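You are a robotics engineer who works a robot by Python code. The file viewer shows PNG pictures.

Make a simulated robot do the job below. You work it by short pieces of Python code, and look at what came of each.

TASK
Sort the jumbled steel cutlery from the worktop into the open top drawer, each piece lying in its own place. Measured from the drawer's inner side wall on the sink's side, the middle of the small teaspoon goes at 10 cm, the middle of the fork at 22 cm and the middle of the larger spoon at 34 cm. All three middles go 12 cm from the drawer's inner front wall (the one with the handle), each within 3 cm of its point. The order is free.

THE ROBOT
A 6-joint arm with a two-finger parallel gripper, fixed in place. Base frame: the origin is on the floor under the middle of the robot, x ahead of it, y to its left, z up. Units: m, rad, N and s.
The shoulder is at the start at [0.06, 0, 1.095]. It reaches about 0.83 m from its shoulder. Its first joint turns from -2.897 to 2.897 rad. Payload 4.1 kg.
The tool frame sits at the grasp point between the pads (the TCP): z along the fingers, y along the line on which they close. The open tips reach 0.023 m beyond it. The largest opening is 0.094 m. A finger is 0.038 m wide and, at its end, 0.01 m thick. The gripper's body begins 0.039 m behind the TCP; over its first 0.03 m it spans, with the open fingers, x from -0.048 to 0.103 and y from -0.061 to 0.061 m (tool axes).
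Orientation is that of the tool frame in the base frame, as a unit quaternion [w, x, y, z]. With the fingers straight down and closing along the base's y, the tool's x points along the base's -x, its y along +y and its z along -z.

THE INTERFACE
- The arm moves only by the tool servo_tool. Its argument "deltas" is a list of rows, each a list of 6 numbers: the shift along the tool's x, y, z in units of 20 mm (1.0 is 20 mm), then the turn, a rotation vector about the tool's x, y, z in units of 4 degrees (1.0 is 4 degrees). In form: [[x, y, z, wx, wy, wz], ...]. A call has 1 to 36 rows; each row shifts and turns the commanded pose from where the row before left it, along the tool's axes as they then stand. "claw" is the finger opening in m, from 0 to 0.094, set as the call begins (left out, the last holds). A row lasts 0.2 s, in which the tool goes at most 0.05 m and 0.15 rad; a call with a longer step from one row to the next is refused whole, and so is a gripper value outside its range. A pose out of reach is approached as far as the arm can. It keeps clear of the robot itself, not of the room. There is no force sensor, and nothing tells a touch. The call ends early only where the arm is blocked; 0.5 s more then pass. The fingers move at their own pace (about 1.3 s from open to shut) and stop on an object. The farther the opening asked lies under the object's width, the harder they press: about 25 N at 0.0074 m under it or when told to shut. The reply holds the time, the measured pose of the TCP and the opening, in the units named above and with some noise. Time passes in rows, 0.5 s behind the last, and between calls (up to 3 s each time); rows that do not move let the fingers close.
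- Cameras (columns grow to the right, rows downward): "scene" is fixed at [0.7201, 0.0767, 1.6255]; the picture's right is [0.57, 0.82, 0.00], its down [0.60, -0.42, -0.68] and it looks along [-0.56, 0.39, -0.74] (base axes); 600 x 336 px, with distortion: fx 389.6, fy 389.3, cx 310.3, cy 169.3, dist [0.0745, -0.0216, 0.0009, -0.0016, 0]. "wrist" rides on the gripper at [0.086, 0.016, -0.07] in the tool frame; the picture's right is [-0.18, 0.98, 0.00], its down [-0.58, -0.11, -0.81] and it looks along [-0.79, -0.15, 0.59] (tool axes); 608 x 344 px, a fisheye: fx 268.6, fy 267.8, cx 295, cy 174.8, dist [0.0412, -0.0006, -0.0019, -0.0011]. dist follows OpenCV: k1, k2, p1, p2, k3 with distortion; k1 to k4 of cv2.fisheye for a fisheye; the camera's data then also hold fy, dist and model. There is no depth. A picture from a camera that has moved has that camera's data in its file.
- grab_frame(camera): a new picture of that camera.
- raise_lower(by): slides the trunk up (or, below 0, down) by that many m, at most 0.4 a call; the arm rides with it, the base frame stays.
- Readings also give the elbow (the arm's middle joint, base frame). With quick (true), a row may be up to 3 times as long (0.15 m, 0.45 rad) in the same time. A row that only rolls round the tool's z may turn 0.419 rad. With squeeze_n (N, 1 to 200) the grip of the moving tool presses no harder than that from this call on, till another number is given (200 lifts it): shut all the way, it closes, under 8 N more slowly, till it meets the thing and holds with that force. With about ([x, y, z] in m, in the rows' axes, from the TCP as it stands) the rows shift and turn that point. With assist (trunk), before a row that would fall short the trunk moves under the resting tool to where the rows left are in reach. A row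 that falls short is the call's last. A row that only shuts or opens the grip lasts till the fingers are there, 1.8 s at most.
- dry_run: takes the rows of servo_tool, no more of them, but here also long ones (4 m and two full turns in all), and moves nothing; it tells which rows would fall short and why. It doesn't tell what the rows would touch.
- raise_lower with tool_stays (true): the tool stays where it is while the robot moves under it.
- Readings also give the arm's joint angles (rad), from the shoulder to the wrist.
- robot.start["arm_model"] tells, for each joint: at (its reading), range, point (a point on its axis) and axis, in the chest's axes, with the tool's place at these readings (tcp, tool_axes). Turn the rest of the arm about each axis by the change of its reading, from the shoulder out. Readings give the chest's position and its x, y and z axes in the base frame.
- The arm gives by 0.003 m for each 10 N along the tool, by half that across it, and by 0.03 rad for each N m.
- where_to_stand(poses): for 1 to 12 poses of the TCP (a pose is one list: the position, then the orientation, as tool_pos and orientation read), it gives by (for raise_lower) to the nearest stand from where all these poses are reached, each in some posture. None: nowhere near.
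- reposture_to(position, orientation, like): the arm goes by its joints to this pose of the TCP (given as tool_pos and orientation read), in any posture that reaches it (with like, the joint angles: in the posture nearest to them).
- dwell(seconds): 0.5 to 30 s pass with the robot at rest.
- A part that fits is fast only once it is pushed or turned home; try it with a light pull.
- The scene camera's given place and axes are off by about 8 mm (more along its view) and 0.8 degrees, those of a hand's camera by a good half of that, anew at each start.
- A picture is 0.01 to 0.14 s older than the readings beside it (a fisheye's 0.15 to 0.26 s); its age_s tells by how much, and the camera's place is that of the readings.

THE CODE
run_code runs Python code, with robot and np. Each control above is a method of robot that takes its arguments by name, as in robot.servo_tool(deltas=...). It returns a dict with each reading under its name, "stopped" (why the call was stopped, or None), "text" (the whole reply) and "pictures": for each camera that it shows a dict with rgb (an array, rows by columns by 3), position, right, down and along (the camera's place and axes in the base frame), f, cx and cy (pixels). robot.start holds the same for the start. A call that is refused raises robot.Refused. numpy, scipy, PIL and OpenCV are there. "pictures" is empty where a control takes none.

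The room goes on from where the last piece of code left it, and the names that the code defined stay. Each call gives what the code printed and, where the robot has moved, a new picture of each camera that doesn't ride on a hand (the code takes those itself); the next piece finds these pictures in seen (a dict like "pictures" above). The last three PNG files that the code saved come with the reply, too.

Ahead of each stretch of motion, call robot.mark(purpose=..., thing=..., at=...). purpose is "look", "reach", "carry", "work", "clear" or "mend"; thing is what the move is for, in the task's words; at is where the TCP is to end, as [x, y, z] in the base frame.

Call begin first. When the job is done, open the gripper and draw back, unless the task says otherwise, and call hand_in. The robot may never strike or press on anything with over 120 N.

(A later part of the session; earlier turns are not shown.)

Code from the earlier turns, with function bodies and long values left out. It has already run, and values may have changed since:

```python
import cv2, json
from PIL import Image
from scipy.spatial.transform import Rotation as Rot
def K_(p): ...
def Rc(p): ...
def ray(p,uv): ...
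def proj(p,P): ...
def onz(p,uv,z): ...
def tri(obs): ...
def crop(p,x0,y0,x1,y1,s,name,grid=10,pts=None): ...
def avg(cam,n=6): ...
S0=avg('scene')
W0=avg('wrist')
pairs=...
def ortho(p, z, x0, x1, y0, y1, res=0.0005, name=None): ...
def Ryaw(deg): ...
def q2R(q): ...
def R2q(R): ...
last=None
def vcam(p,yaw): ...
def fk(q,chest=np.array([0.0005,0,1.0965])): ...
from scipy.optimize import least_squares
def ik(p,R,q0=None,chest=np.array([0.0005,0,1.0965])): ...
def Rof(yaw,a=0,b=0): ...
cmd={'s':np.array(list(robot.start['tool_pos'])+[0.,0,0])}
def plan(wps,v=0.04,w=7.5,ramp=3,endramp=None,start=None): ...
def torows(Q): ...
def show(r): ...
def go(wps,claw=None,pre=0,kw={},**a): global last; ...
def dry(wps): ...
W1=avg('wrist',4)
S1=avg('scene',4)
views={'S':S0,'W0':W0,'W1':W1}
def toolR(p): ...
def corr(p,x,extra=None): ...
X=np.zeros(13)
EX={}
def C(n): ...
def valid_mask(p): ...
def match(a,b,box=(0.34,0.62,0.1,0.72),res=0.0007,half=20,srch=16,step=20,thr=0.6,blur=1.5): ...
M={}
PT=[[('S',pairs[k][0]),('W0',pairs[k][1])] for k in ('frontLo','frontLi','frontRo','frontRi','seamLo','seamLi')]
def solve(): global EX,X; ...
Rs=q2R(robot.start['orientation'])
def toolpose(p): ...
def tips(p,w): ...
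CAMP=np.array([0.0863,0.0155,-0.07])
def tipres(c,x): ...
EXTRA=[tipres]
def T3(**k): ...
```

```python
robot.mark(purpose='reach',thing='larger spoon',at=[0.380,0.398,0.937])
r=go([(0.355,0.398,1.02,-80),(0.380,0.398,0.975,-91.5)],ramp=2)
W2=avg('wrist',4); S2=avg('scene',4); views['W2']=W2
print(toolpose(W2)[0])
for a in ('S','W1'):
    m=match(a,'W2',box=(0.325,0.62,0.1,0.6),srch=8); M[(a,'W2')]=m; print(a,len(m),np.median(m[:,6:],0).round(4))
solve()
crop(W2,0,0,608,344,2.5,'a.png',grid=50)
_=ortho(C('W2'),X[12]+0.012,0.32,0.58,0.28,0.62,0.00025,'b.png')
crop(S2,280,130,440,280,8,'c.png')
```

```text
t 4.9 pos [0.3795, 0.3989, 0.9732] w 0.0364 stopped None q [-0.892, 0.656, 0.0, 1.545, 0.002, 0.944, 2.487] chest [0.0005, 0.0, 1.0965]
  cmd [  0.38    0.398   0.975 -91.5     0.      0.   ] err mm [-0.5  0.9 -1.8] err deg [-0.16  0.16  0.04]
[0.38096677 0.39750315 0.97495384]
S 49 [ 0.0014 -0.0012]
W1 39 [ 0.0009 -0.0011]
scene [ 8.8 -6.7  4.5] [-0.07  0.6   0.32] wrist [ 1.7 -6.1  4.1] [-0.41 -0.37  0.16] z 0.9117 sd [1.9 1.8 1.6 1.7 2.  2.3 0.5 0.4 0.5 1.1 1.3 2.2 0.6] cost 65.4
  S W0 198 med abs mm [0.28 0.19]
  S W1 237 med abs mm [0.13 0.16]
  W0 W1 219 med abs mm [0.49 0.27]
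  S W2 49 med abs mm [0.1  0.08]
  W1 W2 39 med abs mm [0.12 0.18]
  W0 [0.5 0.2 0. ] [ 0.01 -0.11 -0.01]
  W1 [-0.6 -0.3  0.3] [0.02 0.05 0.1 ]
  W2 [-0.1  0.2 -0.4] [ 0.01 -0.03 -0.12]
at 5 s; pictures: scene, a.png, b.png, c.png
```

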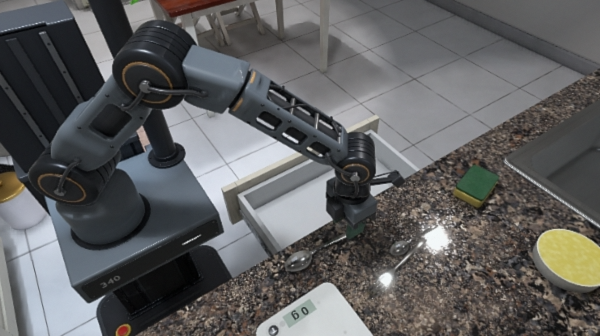

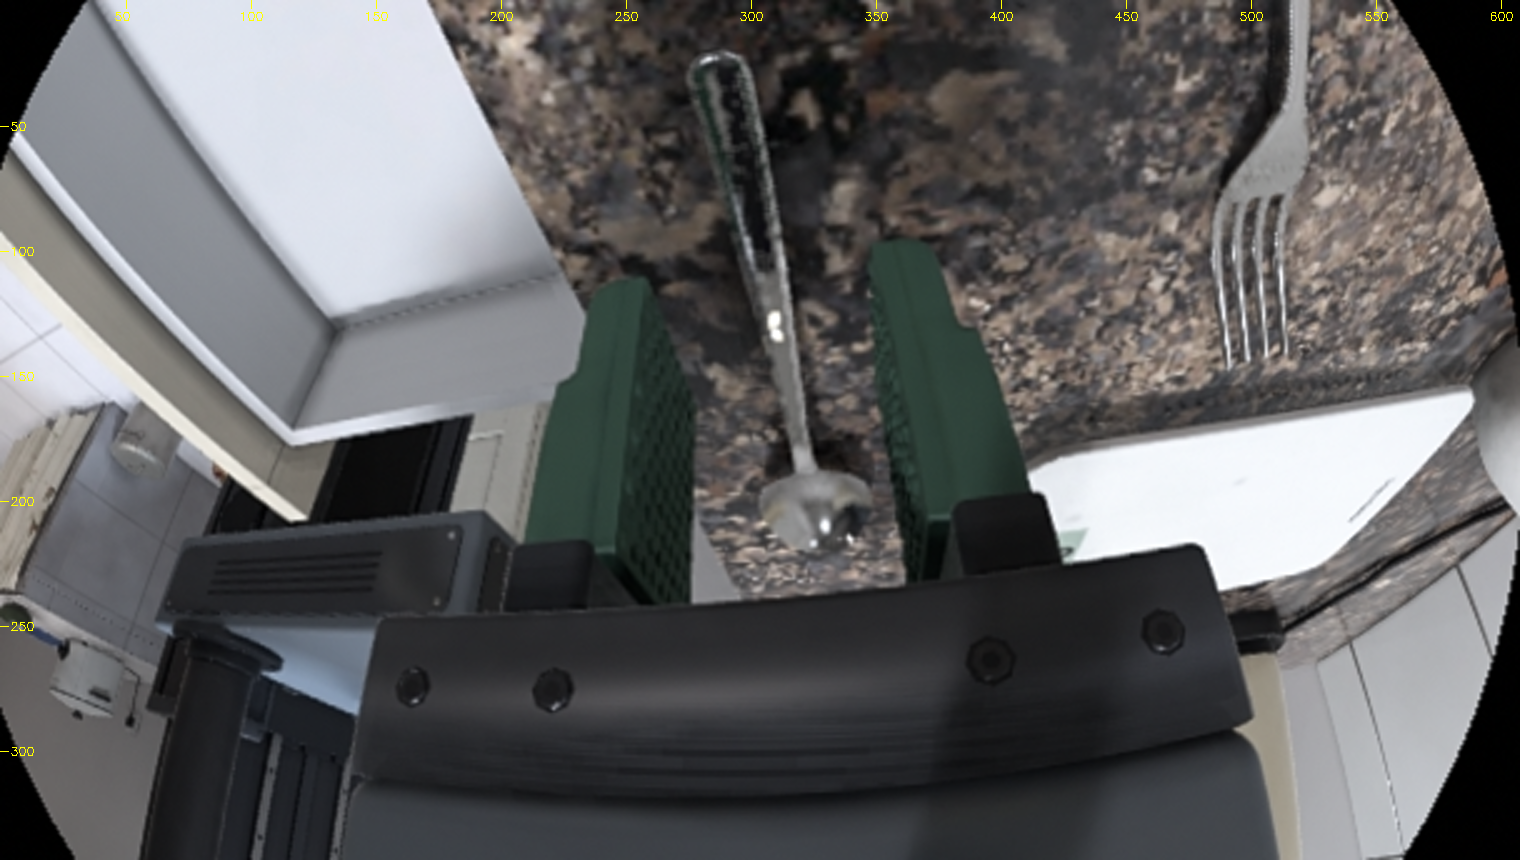

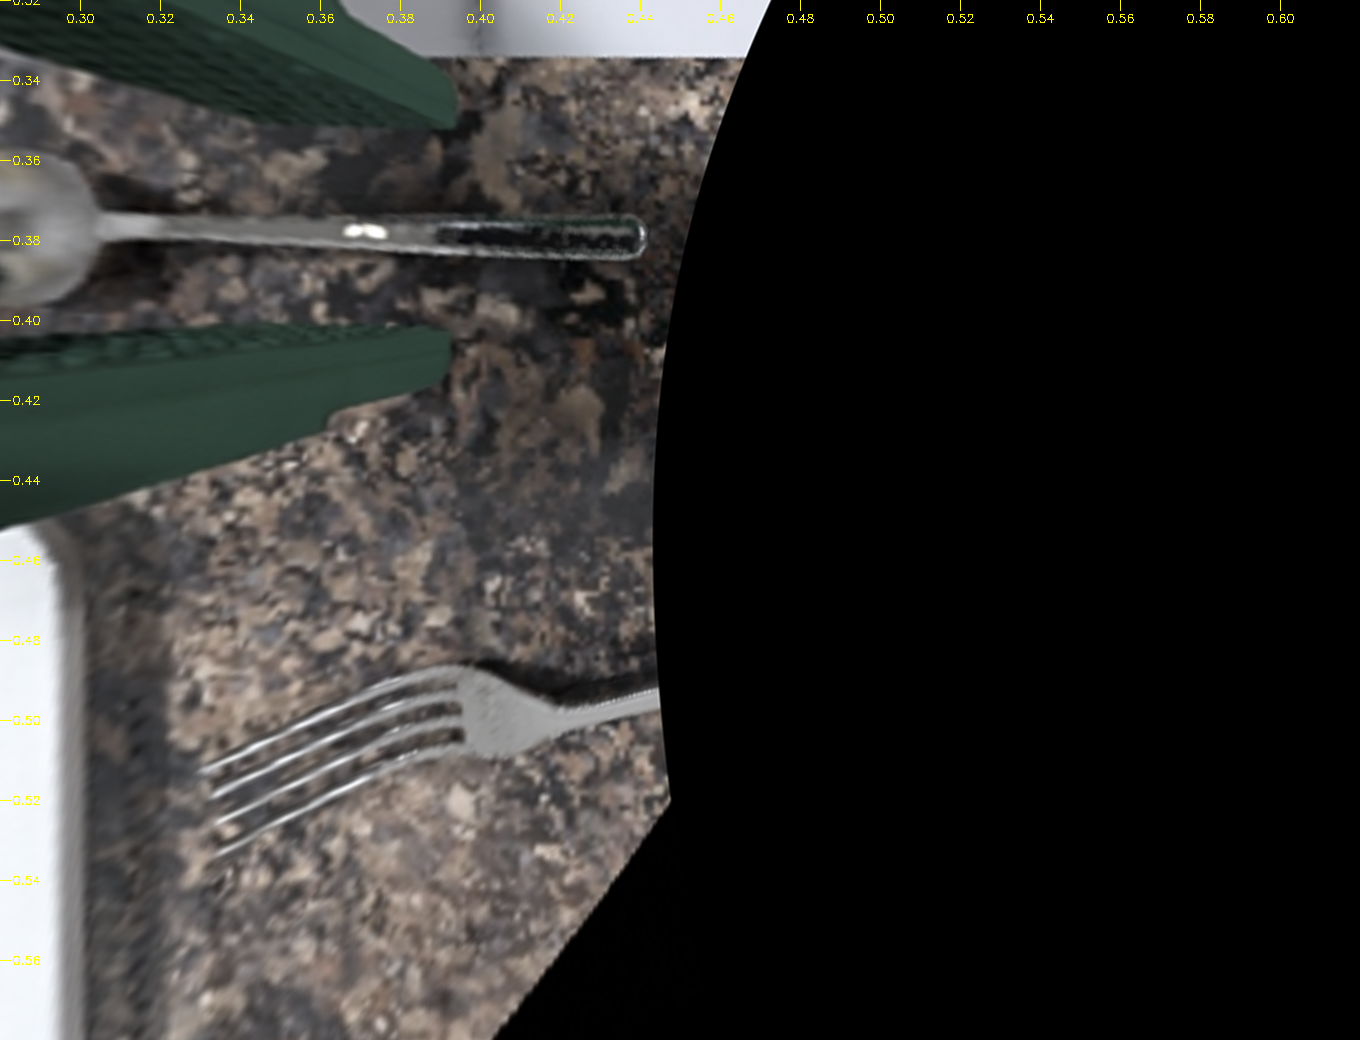

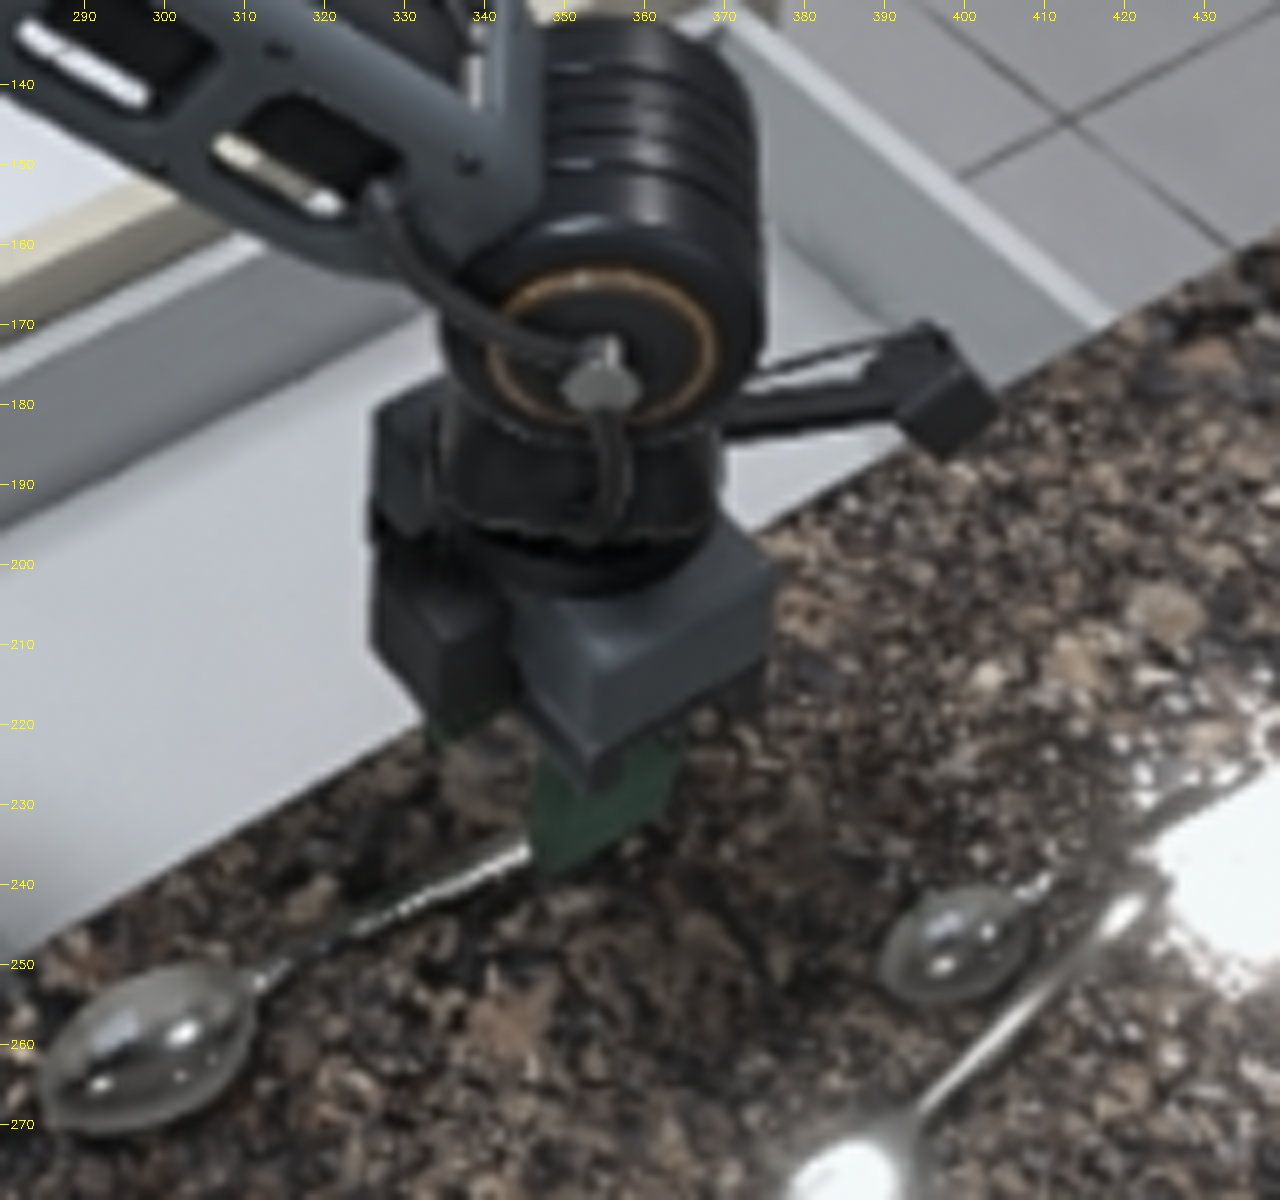

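```python
W2b=avg('wrist',4); S2b=avg('scene',4)
print('diff wrist',np.abs(W2b['rgb'].astype(int)-W2['rgb']).mean(),'scene',np.abs(S2b['rgb'].astype(int)-S2['rgb']).mean())
d=np.abs(S2b['rgb'].astype(int)-S0['rgb']).max(2).clip(0,85).astype(np.uint8)*3
Image.fromarray(d).resize((1500,840)).save('a.png')
views['S2']=S2b
print('end',onz(C('W2'),[(287,20.5)],X[12]+0.002).round(4))
print('tip',T3(S2=(285,267),W2=(327,220)))
print('neck',T3(S2=(310.5,253),W2=(321.5,188)))
print('fork tines',T3(W1=(411.5,179),W2=(502.5,144)))
crop(W2b,260,10,380,230,5,'b.png')
_=ortho(C('S2'),X[12]+0.010,0.32,0.58,0.22,0.56,0.00025,'c.png')
```

```text
diff wrist 4.584700759893921 scene 0.4276884920634921
end [[0.3791 0.4375 0.9137]]
tip (array([0.3737, 0.2467, 0.9238]), [[0.0, 0.0], [-0.1, 0.1]])
neck (array([0.3763, 0.3064, 0.9241]), [[-0.1, -0.1], [0.3, -0.2]])
fork tines (array([0.5121, 0.3448, 0.9326]), [[0.1, 0.3], [-0.4, -0.4]])
at 5 s; pictures: a.png, b.png, c.png
```

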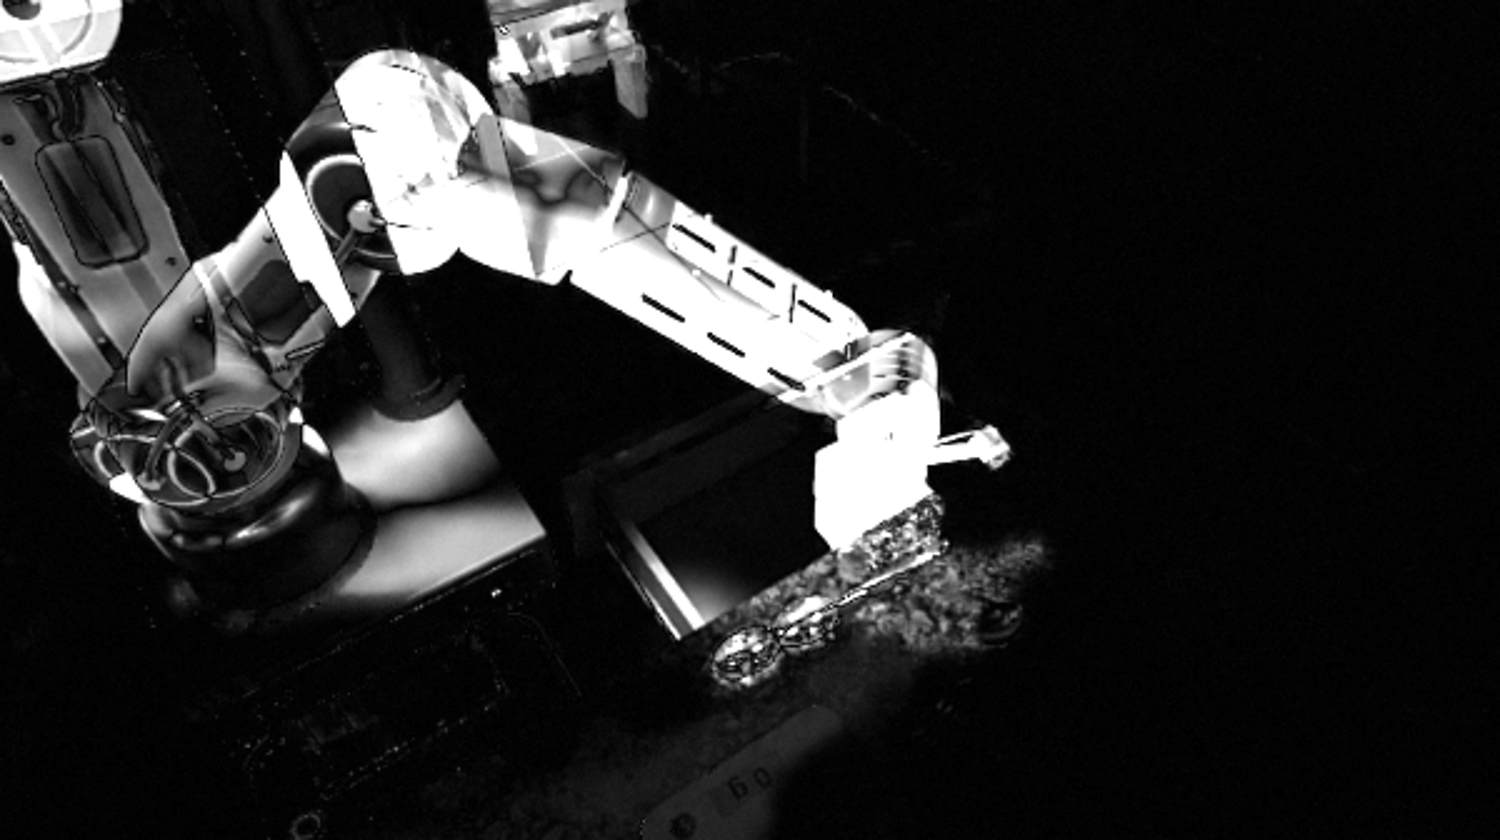

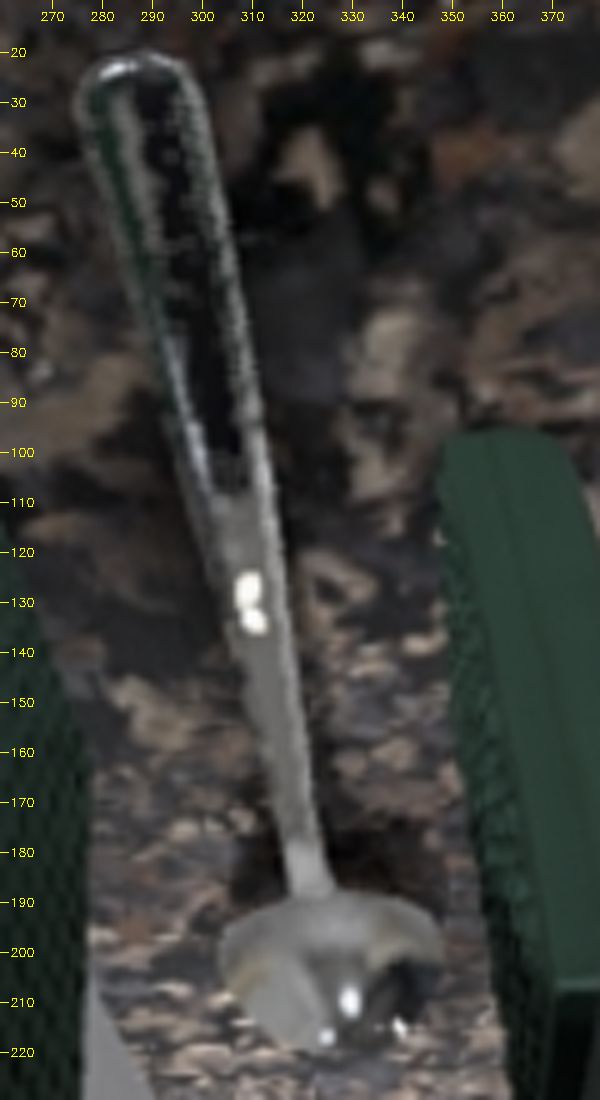

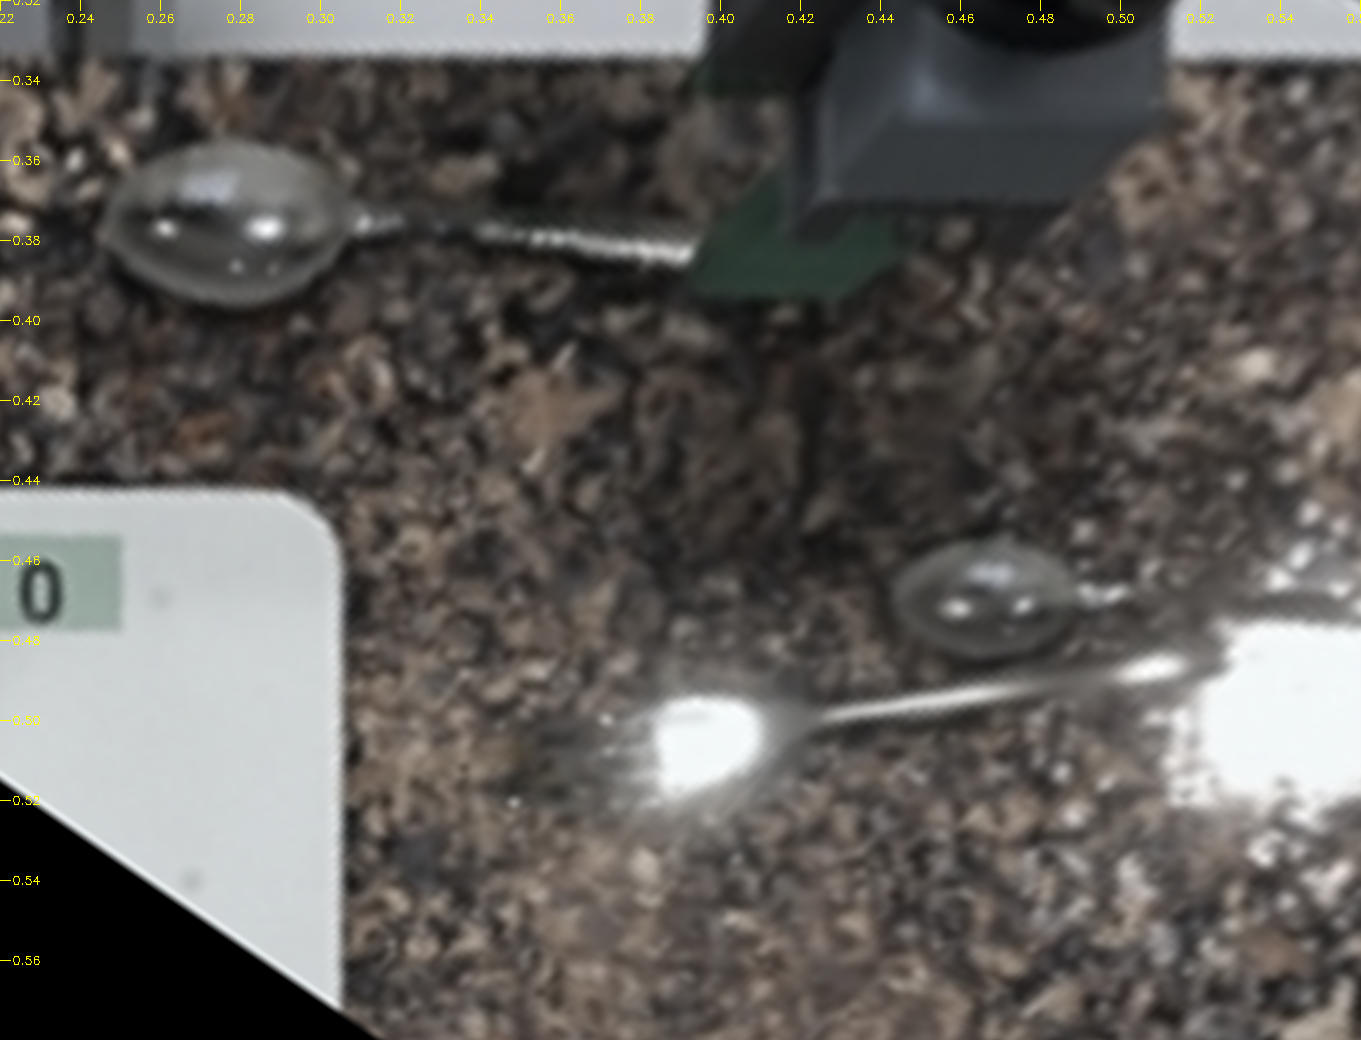

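```python
print(toolpose(W2)[0].round(4),toolpose(W2b)[0].round(4),W2['along'],W2b['along'])
views['W2']=W2b
for a in ('S','W1'):
    m=match(a,'W2',box=(0.325,0.62,0.1,0.6),srch=8,step=14); M[(a,'W2')]=m; print(a,len(m),np.median(m[:,6:],0).round(4))
solve()
print('end',onz(C('W2'),[(286.5,20.5)],X[12]+0.002).round(4))
print('tip',T3(S2=(285,267),W2=(327,220)))
print('neck',T3(S2=(310.5,253),W2=(321.5,188)))
for v,l,rr,h in ((60,284.5,305.5,.005),(100,296.5,312,.008),(150,309,320.5,.012),(170,314,323,.013)):
    print(onz(C('W2'),[(l,v),(rr,v)],X[12]+h).round(4).tolist())
c=C('S'); w=C('W2')
print('inner corner L top',T3(S=(243.3,195.3),W2=(117.5,172)),'bottom',T3(S=(254.3,209.3),W2=(134,130)))
crop(W2b,0,60,240,230,6,'a.png')
```

```text
[0.381  0.3975 0.975 ] [0.381  0.3975 0.975 ] [-0.1685 -0.7908 -0.5885] [-0.1685 -0.7908 -0.5885]
S 102 [ 0. -0.]
W1 90 [-0.0001 -0.0001]
scene [ 8.8 -6.7  4.4] [-0.08  0.6   0.32] wrist [ 1.7 -6.1  4.1] [-0.41 -0.36  0.17] z 0.9117 sd [1.9 1.8 1.6 1.7 2.  2.3 0.5 0.4 0.5 1.1 1.3 2.2 0.6] cost 66.9
  S W0 198 med abs mm [0.28 0.19]
  S W1 237 med abs mm [0.13 0.15]
  W0 W1 219 med abs mm [0.49 0.27]
  S W2 102 med abs mm [0.11 0.09]
  W1 W2 90 med abs mm [0.15 0.21]
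  W0 [0.5 0.2 0. ] [ 0.01 -0.12 -0.01]
  W1 [-0.6 -0.3  0.3] [0.02 0.05 0.1 ]
  W2 [-0.1  0.2 -0.4] [ 0.02 -0.03 -0.12]
end [[0.3789 0.4376 0.9137]]
tip (array([0.3737, 0.2467, 0.9238]), [[0.0, 0.1], [-0.1, 0.1]])
neck (array([0.3763, 0.3065, 0.924 ]), [[-0.1, -0.1], [0.3, -0.2]])
[[0.3732, 0.4178, 0.9167], [0.3837, 0.4155, 0.9167]]
[[0.3741, 0.3928, 0.9197], [0.3827, 0.391, 0.9197]]
[[0.3741, 0.3534, 0.9237], [0.3816, 0.3518, 0.9237]]
[[0.3741, 0.3322, 0.9247], [0.3804, 0.3308, 0.9247]]
inner corner L top (array([0.1004, 0.2852, 0.8479]), [[0.0, 0.3], [-0.4, 0.2]]) bottom (array([0.116 , 0.302 , 0.7889]), [[0.2, 1.1], [-1.9, 0.9]])
at 5 s; pictures: a.png
```

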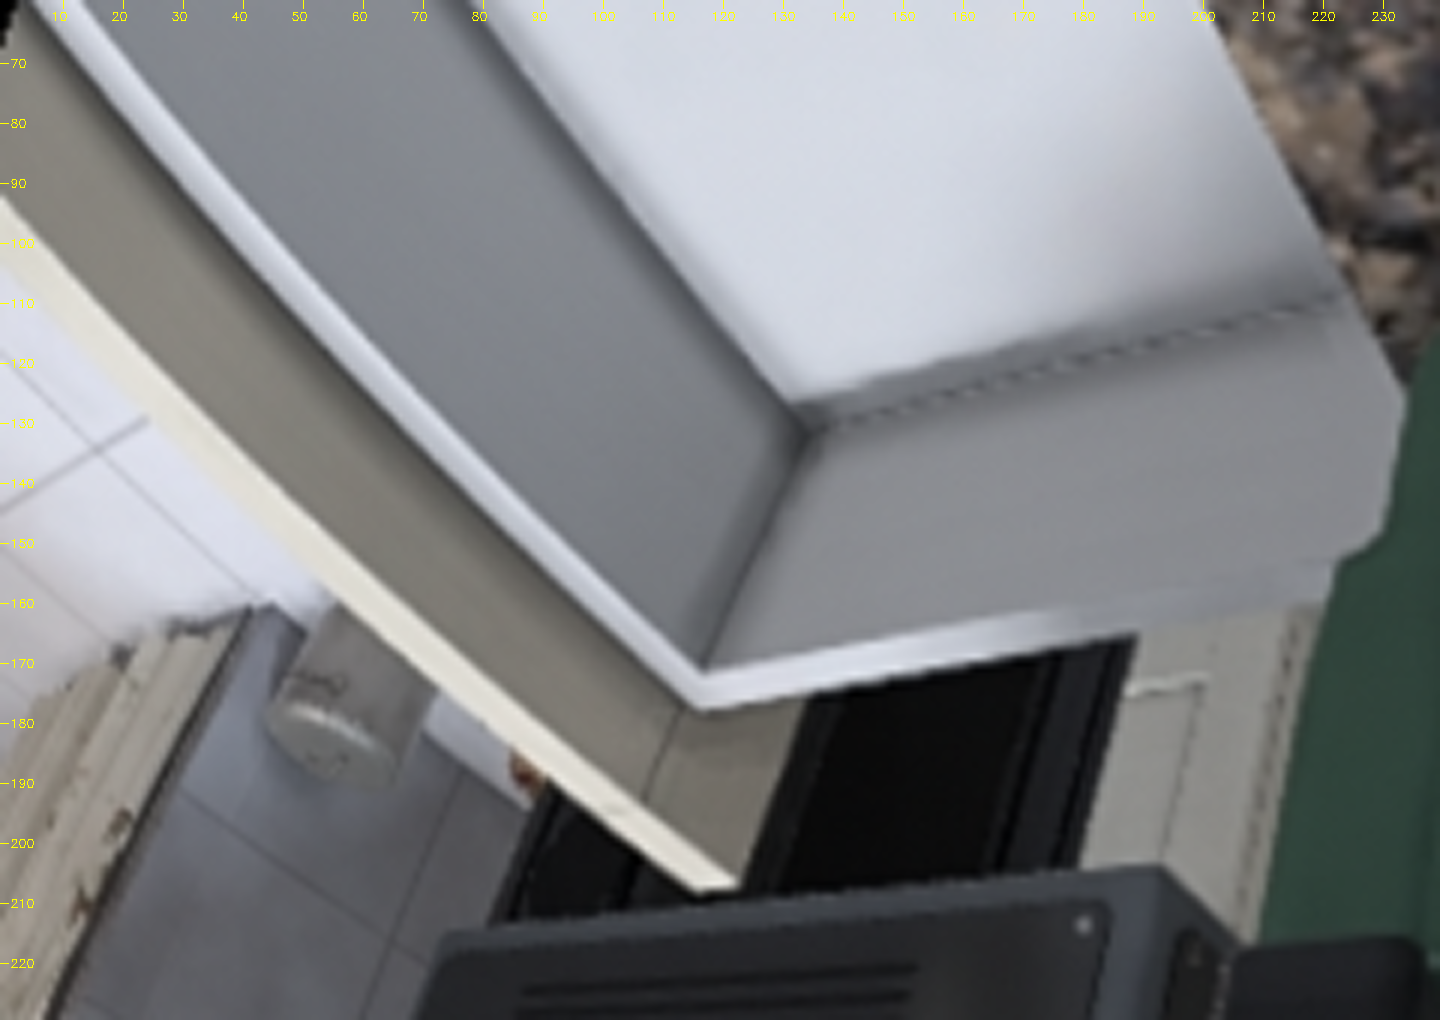

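```python
for z in (0.765,0.77,0.775,0.78):
    print(z,'W2',onz(C('W2'),[(134.3,131),(80,62),(222,109)],z)[:,:2].round(4).tolist(),'S',onz(C('S'),[(368,150.7),(254.3,209.3),(401,179.5)],z)[:,:2].round(4).tolist(),'W0',onz(C('W0'),[(474,26),(456,102),(271,42)],z)[:,:2].round(4).tolist())
for z in (0.845,0.848,0.85):
    print(z,'S',onz(C('S'),[(243.3,195.3),(370,132.3),(417.5,170.3)],z)[:,:2].round(4).tolist(),'W0',onz(C('W0'),[(497.5,25.5),(471,115),(263,43)],z)[:,:2].round(4).tolist())
print('edge',onz(C('S'),[(276.5,251.5),(417.5,170.3)],X[12]).round(4).tolist(),onz(C('W2'),[(201,60),(233,125)],X[12]).round(4).tolist())
```

```text
0.765 W2 [[0.0934, 0.2831], [0.0939, 0.4208], [0.2502, 0.2824]] S [[0.0963, 0.7192], [0.0948, 0.3099], [0.2454, 0.7195]] W0 [[0.1431, 0.7171], [0.36, 0.7188], [0.1393, 0.2846]]
0.77 W2 [[0.0989, 0.2868], [0.0994, 0.422], [0.2528, 0.2861]] S [[0.1, 0.7154], [0.0985, 0.3085], [0.2482, 0.7158]] W0 [[0.1408, 0.7137], [0.3556, 0.7154], [0.137, 0.2855]]
0.775 W2 [[0.1043, 0.2905], [0.1048, 0.4232], [0.2554, 0.2898]] S [[0.1037, 0.7117], [0.1022, 0.3071], [0.251, 0.712]] W0 [[0.1384, 0.7103], [0.3511, 0.712], [0.1347, 0.2864]]
0.78 W2 [[0.1098, 0.2941], [0.1102, 0.4244], [0.2579, 0.2935]] S [[0.1073, 0.7079], [0.1058, 0.3058], [0.2538, 0.7083]] W0 [[0.1361, 0.7069], [0.3466, 0.7086], [0.1324, 0.2873]]
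0.845 S [[0.0972, 0.2864], [0.0972, 0.7157], [0.2909, 0.7196]] W0 [[0.1026, 0.7156], [0.3327, 0.7173], [0.1013, 0.2849]]
0.848 S [[0.0996, 0.2855], [0.0996, 0.7132], [0.2926, 0.7171]] W0 [[0.1012, 0.7132], [0.3297, 0.7149], [0.0999, 0.2855]]
0.85 S [[0.1012, 0.285], [0.1012, 0.7116], [0.2937, 0.7155]] W0 [[0.1003, 0.7116], [0.3277, 0.7133], [0.099, 0.2859]]
edge [[0.3266, 0.254, 0.9117], [0.3281, 0.6644, 0.9117]] [[0.3287, 0.4272, 0.9117], [0.3278, 0.3761, 0.9117]]
at 5 s; pictures: none, as the robot has not moved
```

```python
robot.mark(purpose='reach',thing='larger spoon',at=[0.377,0.343,0.9375])
r=go([(0.3775,0.352,0.956,-91.5),(0.377,0.343,0.9375,-91.5)],v=0.025,ramp=2)
W3=avg('wrist',3); views['W3']=W3
print(toolpose(W3)[0].round(4))
crop(W3,150,0,470,250,4,'a.png',grid=20)
```

```text
t 6.4 pos [0.3777, 0.3419, 0.9406] w 0.0364 stopped None q [-0.822, 0.597, 0.0, 1.773, 0.002, 0.775, 2.416] chest [0.0005, 0.0001, 1.0965]
  cmd [  0.377    0.343    0.9375 -91.5      0.       0.    ] err mm [ 0.7 -1.1  3.1] err deg [-0.16  0.16  0.04]
[0.3767 0.3399 0.94  ]
at 6 s; pictures: scene, a.png
```

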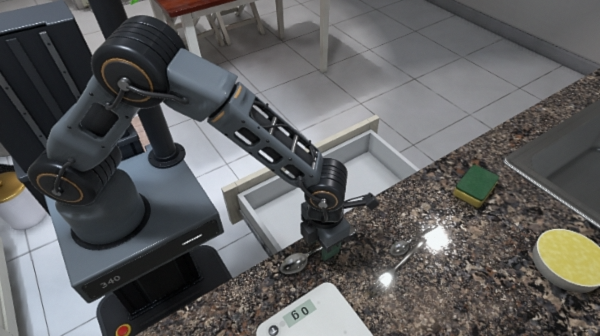

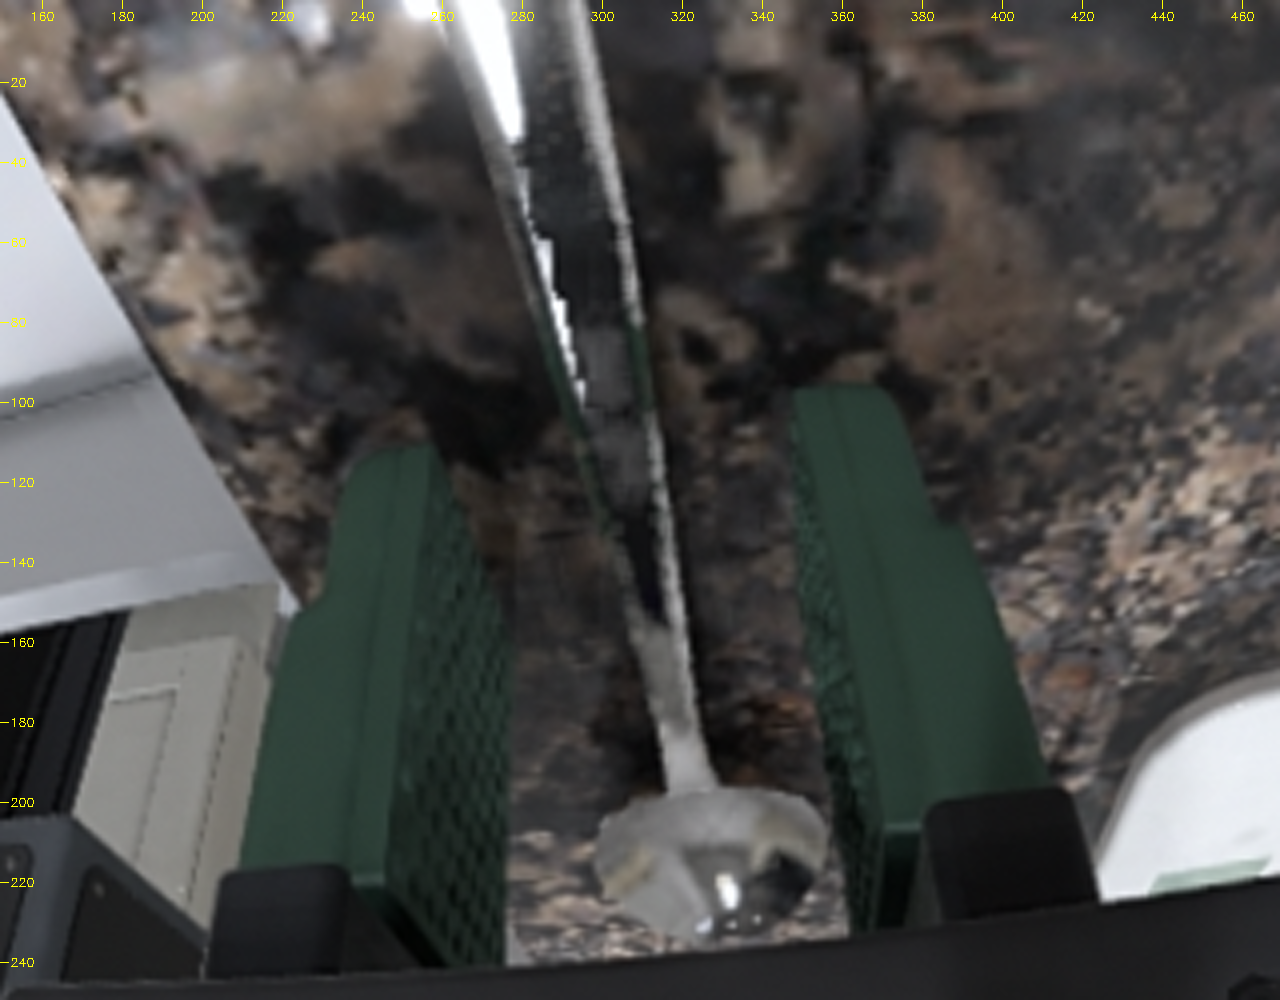

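```python
W3=avg('wrist',3); views['W3']=W3
print(toolpose(W3)[0].round(4))
for a in ('W2','W1'):
    m=match(a,'W3',box=(0.32,0.5,0.28,0.45),res=0.0005,half=20,srch=12,step=12); M[(a,'W3')]=m; print(a,len(m),np.median(m[:,6:],0).round(4))
solve()
print('tool by pictures',(toolpose(W3)[0]+EX['W3'][:3]).round(4))
```

```text
[0.3767 0.3399 0.94  ]
W2 105 [-0.0011  0.0008]
W1 16 [-0.0009  0.0001]
scene [ 9.  -7.4  5.2] [-0.07  0.58  0.28] wrist [ 2.  -6.1  3.8] [-0.42 -0.33  0.19] z 0.9112 sd [1.8 1.7 1.5 1.7 2.  2.2 0.5 0.4 0.5 1.1 1.2 2.1 0.6] cost 77.1
  S W0 198 med abs mm [0.26 0.19]
  S W1 237 med abs mm [0.13 0.15]
  W0 W1 219 med abs mm [0.51 0.26]
  S W2 102 med abs mm [0.12 0.09]
  W1 W2 90 med abs mm [0.17 0.2 ]
  W2 W3 105 med abs mm [0.07 0.04]
  W1 W3 16 med abs mm [0.12 0.13]
  W0 [0.4 0.2 0. ] [ 0.01 -0.12 -0.  ]
  W1 [-0.5 -0.4  0.1] [0.01 0.07 0.1 ]
  W2 [ 0.   0.1 -0.9] [ 0.05 -0.02 -0.14]
  W3 [-0.1  0.3  0.8] [-0.02 -0.01  0.  ]
tool by pictures [0.3766 0.3402 0.9407]
at 6 s; pictures: none, as the robot has not moved
```

```python
robot.mark(purpose='reach',thing='larger spoon',at=[0.377,0.342,0.937])
def rowsto(states,claw=None,**kw):
    global last
    Q=np.array([list(cmd['s'])]+[list(a)+[0]*(6-len(a)) for a in states],float)
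    args=dict(deltas=torows(Q),**kw)
    if claw is not None: args['claw']=claw
    r=robot.servo_tool(**args); cmd['s']=Q[-1].copy(); last=r; show(r); return r
g=(0.3772,0.344,0.9343,-91.5)
r=rowsto([g,g,g,g],claw=0.0,squeeze_n=15)
W4=avg('wrist',3); views['W4']=W4
print(toolpose(W4)[0].round(4))
crop(W4,150,0,470,250,4,'a.png',grid=20)
```

```text
t 7.7 pos [0.3772, 0.3425, 0.9353] w 0.0092 stopped None q [-0.826, 0.609, 0.0, 1.768, 0.0, 0.77, 2.421] chest [0.0006, 0.0001, 1.0965]
  cmd [  0.3772   0.344    0.9343 -91.5      0.       0.    ] err mm [ 0.  -1.5  1. ] err deg [-0.24  0.08  0.04]
[0.3775 0.3419 0.9357]
at 8 s; pictures: scene, a.png
```

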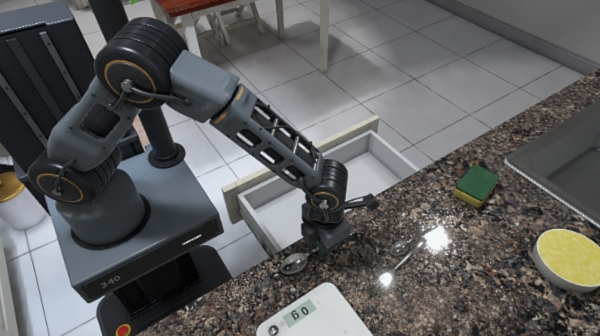

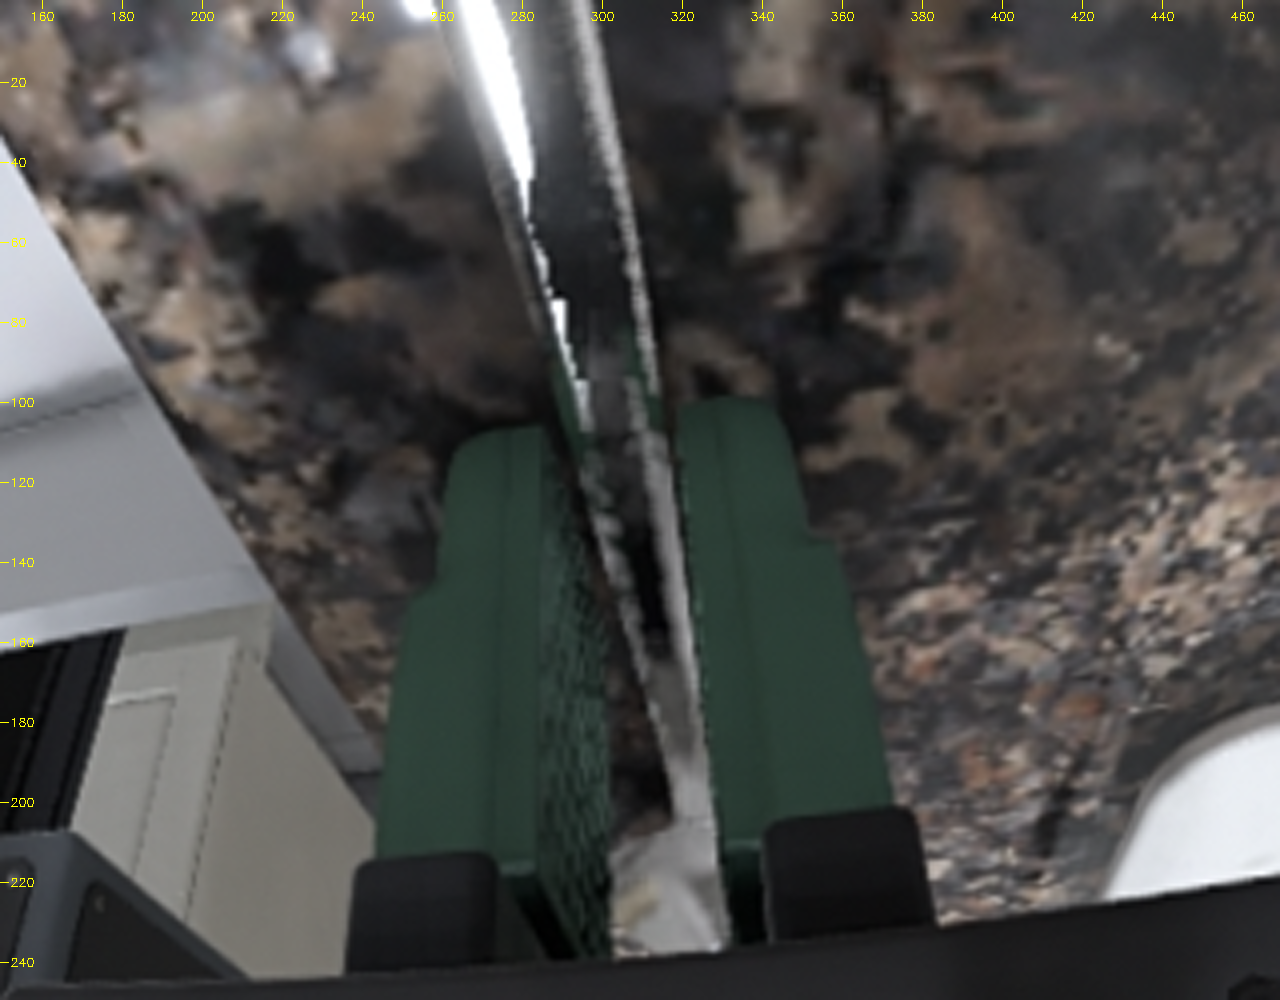

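```python
robot.mark(purpose='carry',thing='larger spoon',at=[0.220,0.3745,0.796])
r=go([(0.375,0.345,0.975,-91.5)],claw=0.0,pre=1,v=0.022,ramp=2,endramp=1,kw=dict(squeeze_n=25))
W5=avg('wrist',3); S5=avg('scene',3); views['W5']=W5; views['S5']=S5
print(toolpose(W5)[0].round(4))
crop(W5,150,0,470,250,4,'a.png',grid=20)
crop(S5,260,170,400,290,9,'b.png')
```

```text
t 8.9 pos [0.3746, 0.3451, 0.9773] w 0.0081 stopped None q [-0.833, 0.529, 0.0, 1.751, 0.0, 0.866, 2.428] chest [0.0006, 0.0, 1.0965]
  cmd [  0.375   0.345   0.975 -91.5     0.      0.   ] err mm [-0.4  0.1  2.3] err deg [-0.24  0.08  0.04]
[0.3738 0.3454 0.9775]
at 9 s; pictures: scene, a.png, b.png
```

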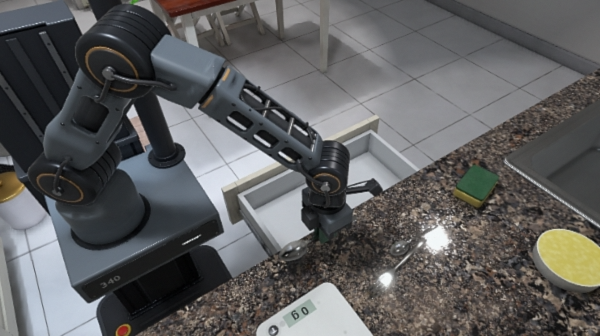

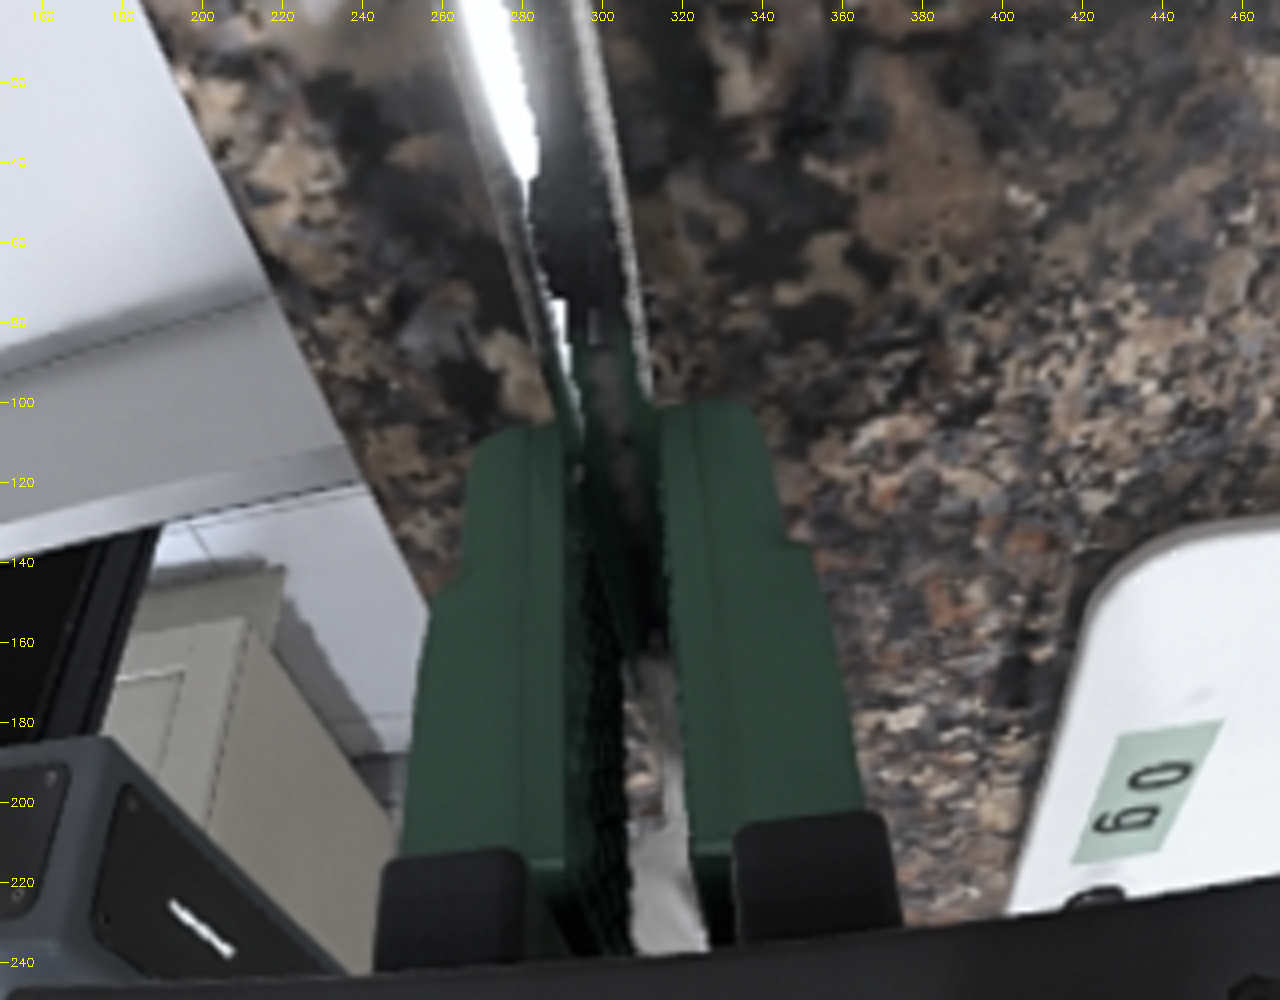

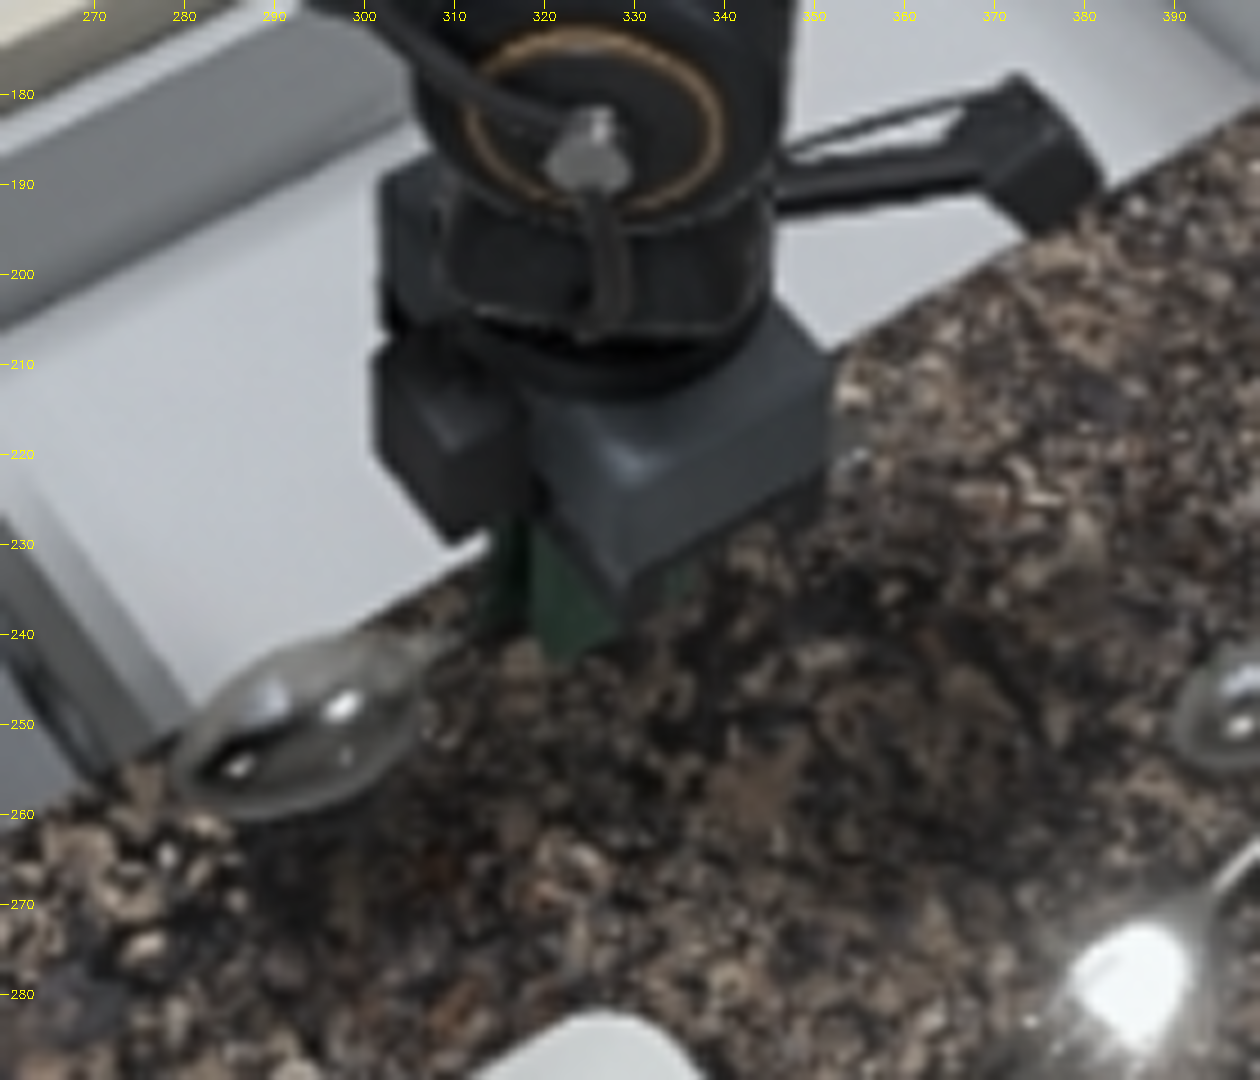

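```python
robot.mark(purpose='carry',thing='larger spoon',at=[0.220,0.3745,0.796])
wps=[(0.29,0.362,0.985,-45),(0.216,0.3745,0.955,0),(0.216,0.3745,0.825,0)]
rows,Q=plan(wps,v=0.035,ramp=2,endramp=3); print(len(rows),robot.dry_run(deltas=rows)['text'])
r=go(wps,v=0.035,ramp=2,endramp=3)
W6=avg('wrist',3); S6=avg('scene',3); views['W6']=W6; views['S6']=S6
print(toolpose(W6)[0].round(4))
crop(W6,0,0,608,344,2.5,'a.png',grid=50)
crop(S6,220,110,400,270,7,'b.png')
```

```text
19 every row is in reach
t 13.1 pos [0.2147, 0.3748, 0.8248] w 0.0081 stopped None q [-1.176, 0.756, 0.0, 1.984, 0.003, 0.403, 1.176] chest [0.0005, 0.0002, 1.0965]
  cmd [0.216  0.3745 0.825  0.     0.     0.    ] err mm [-1.3  0.3 -0.2] err deg [ 0.    0.11 -0.11]
[0.215  0.3736 0.8236]
at 13 s; pictures: scene, a.png, b.png
```

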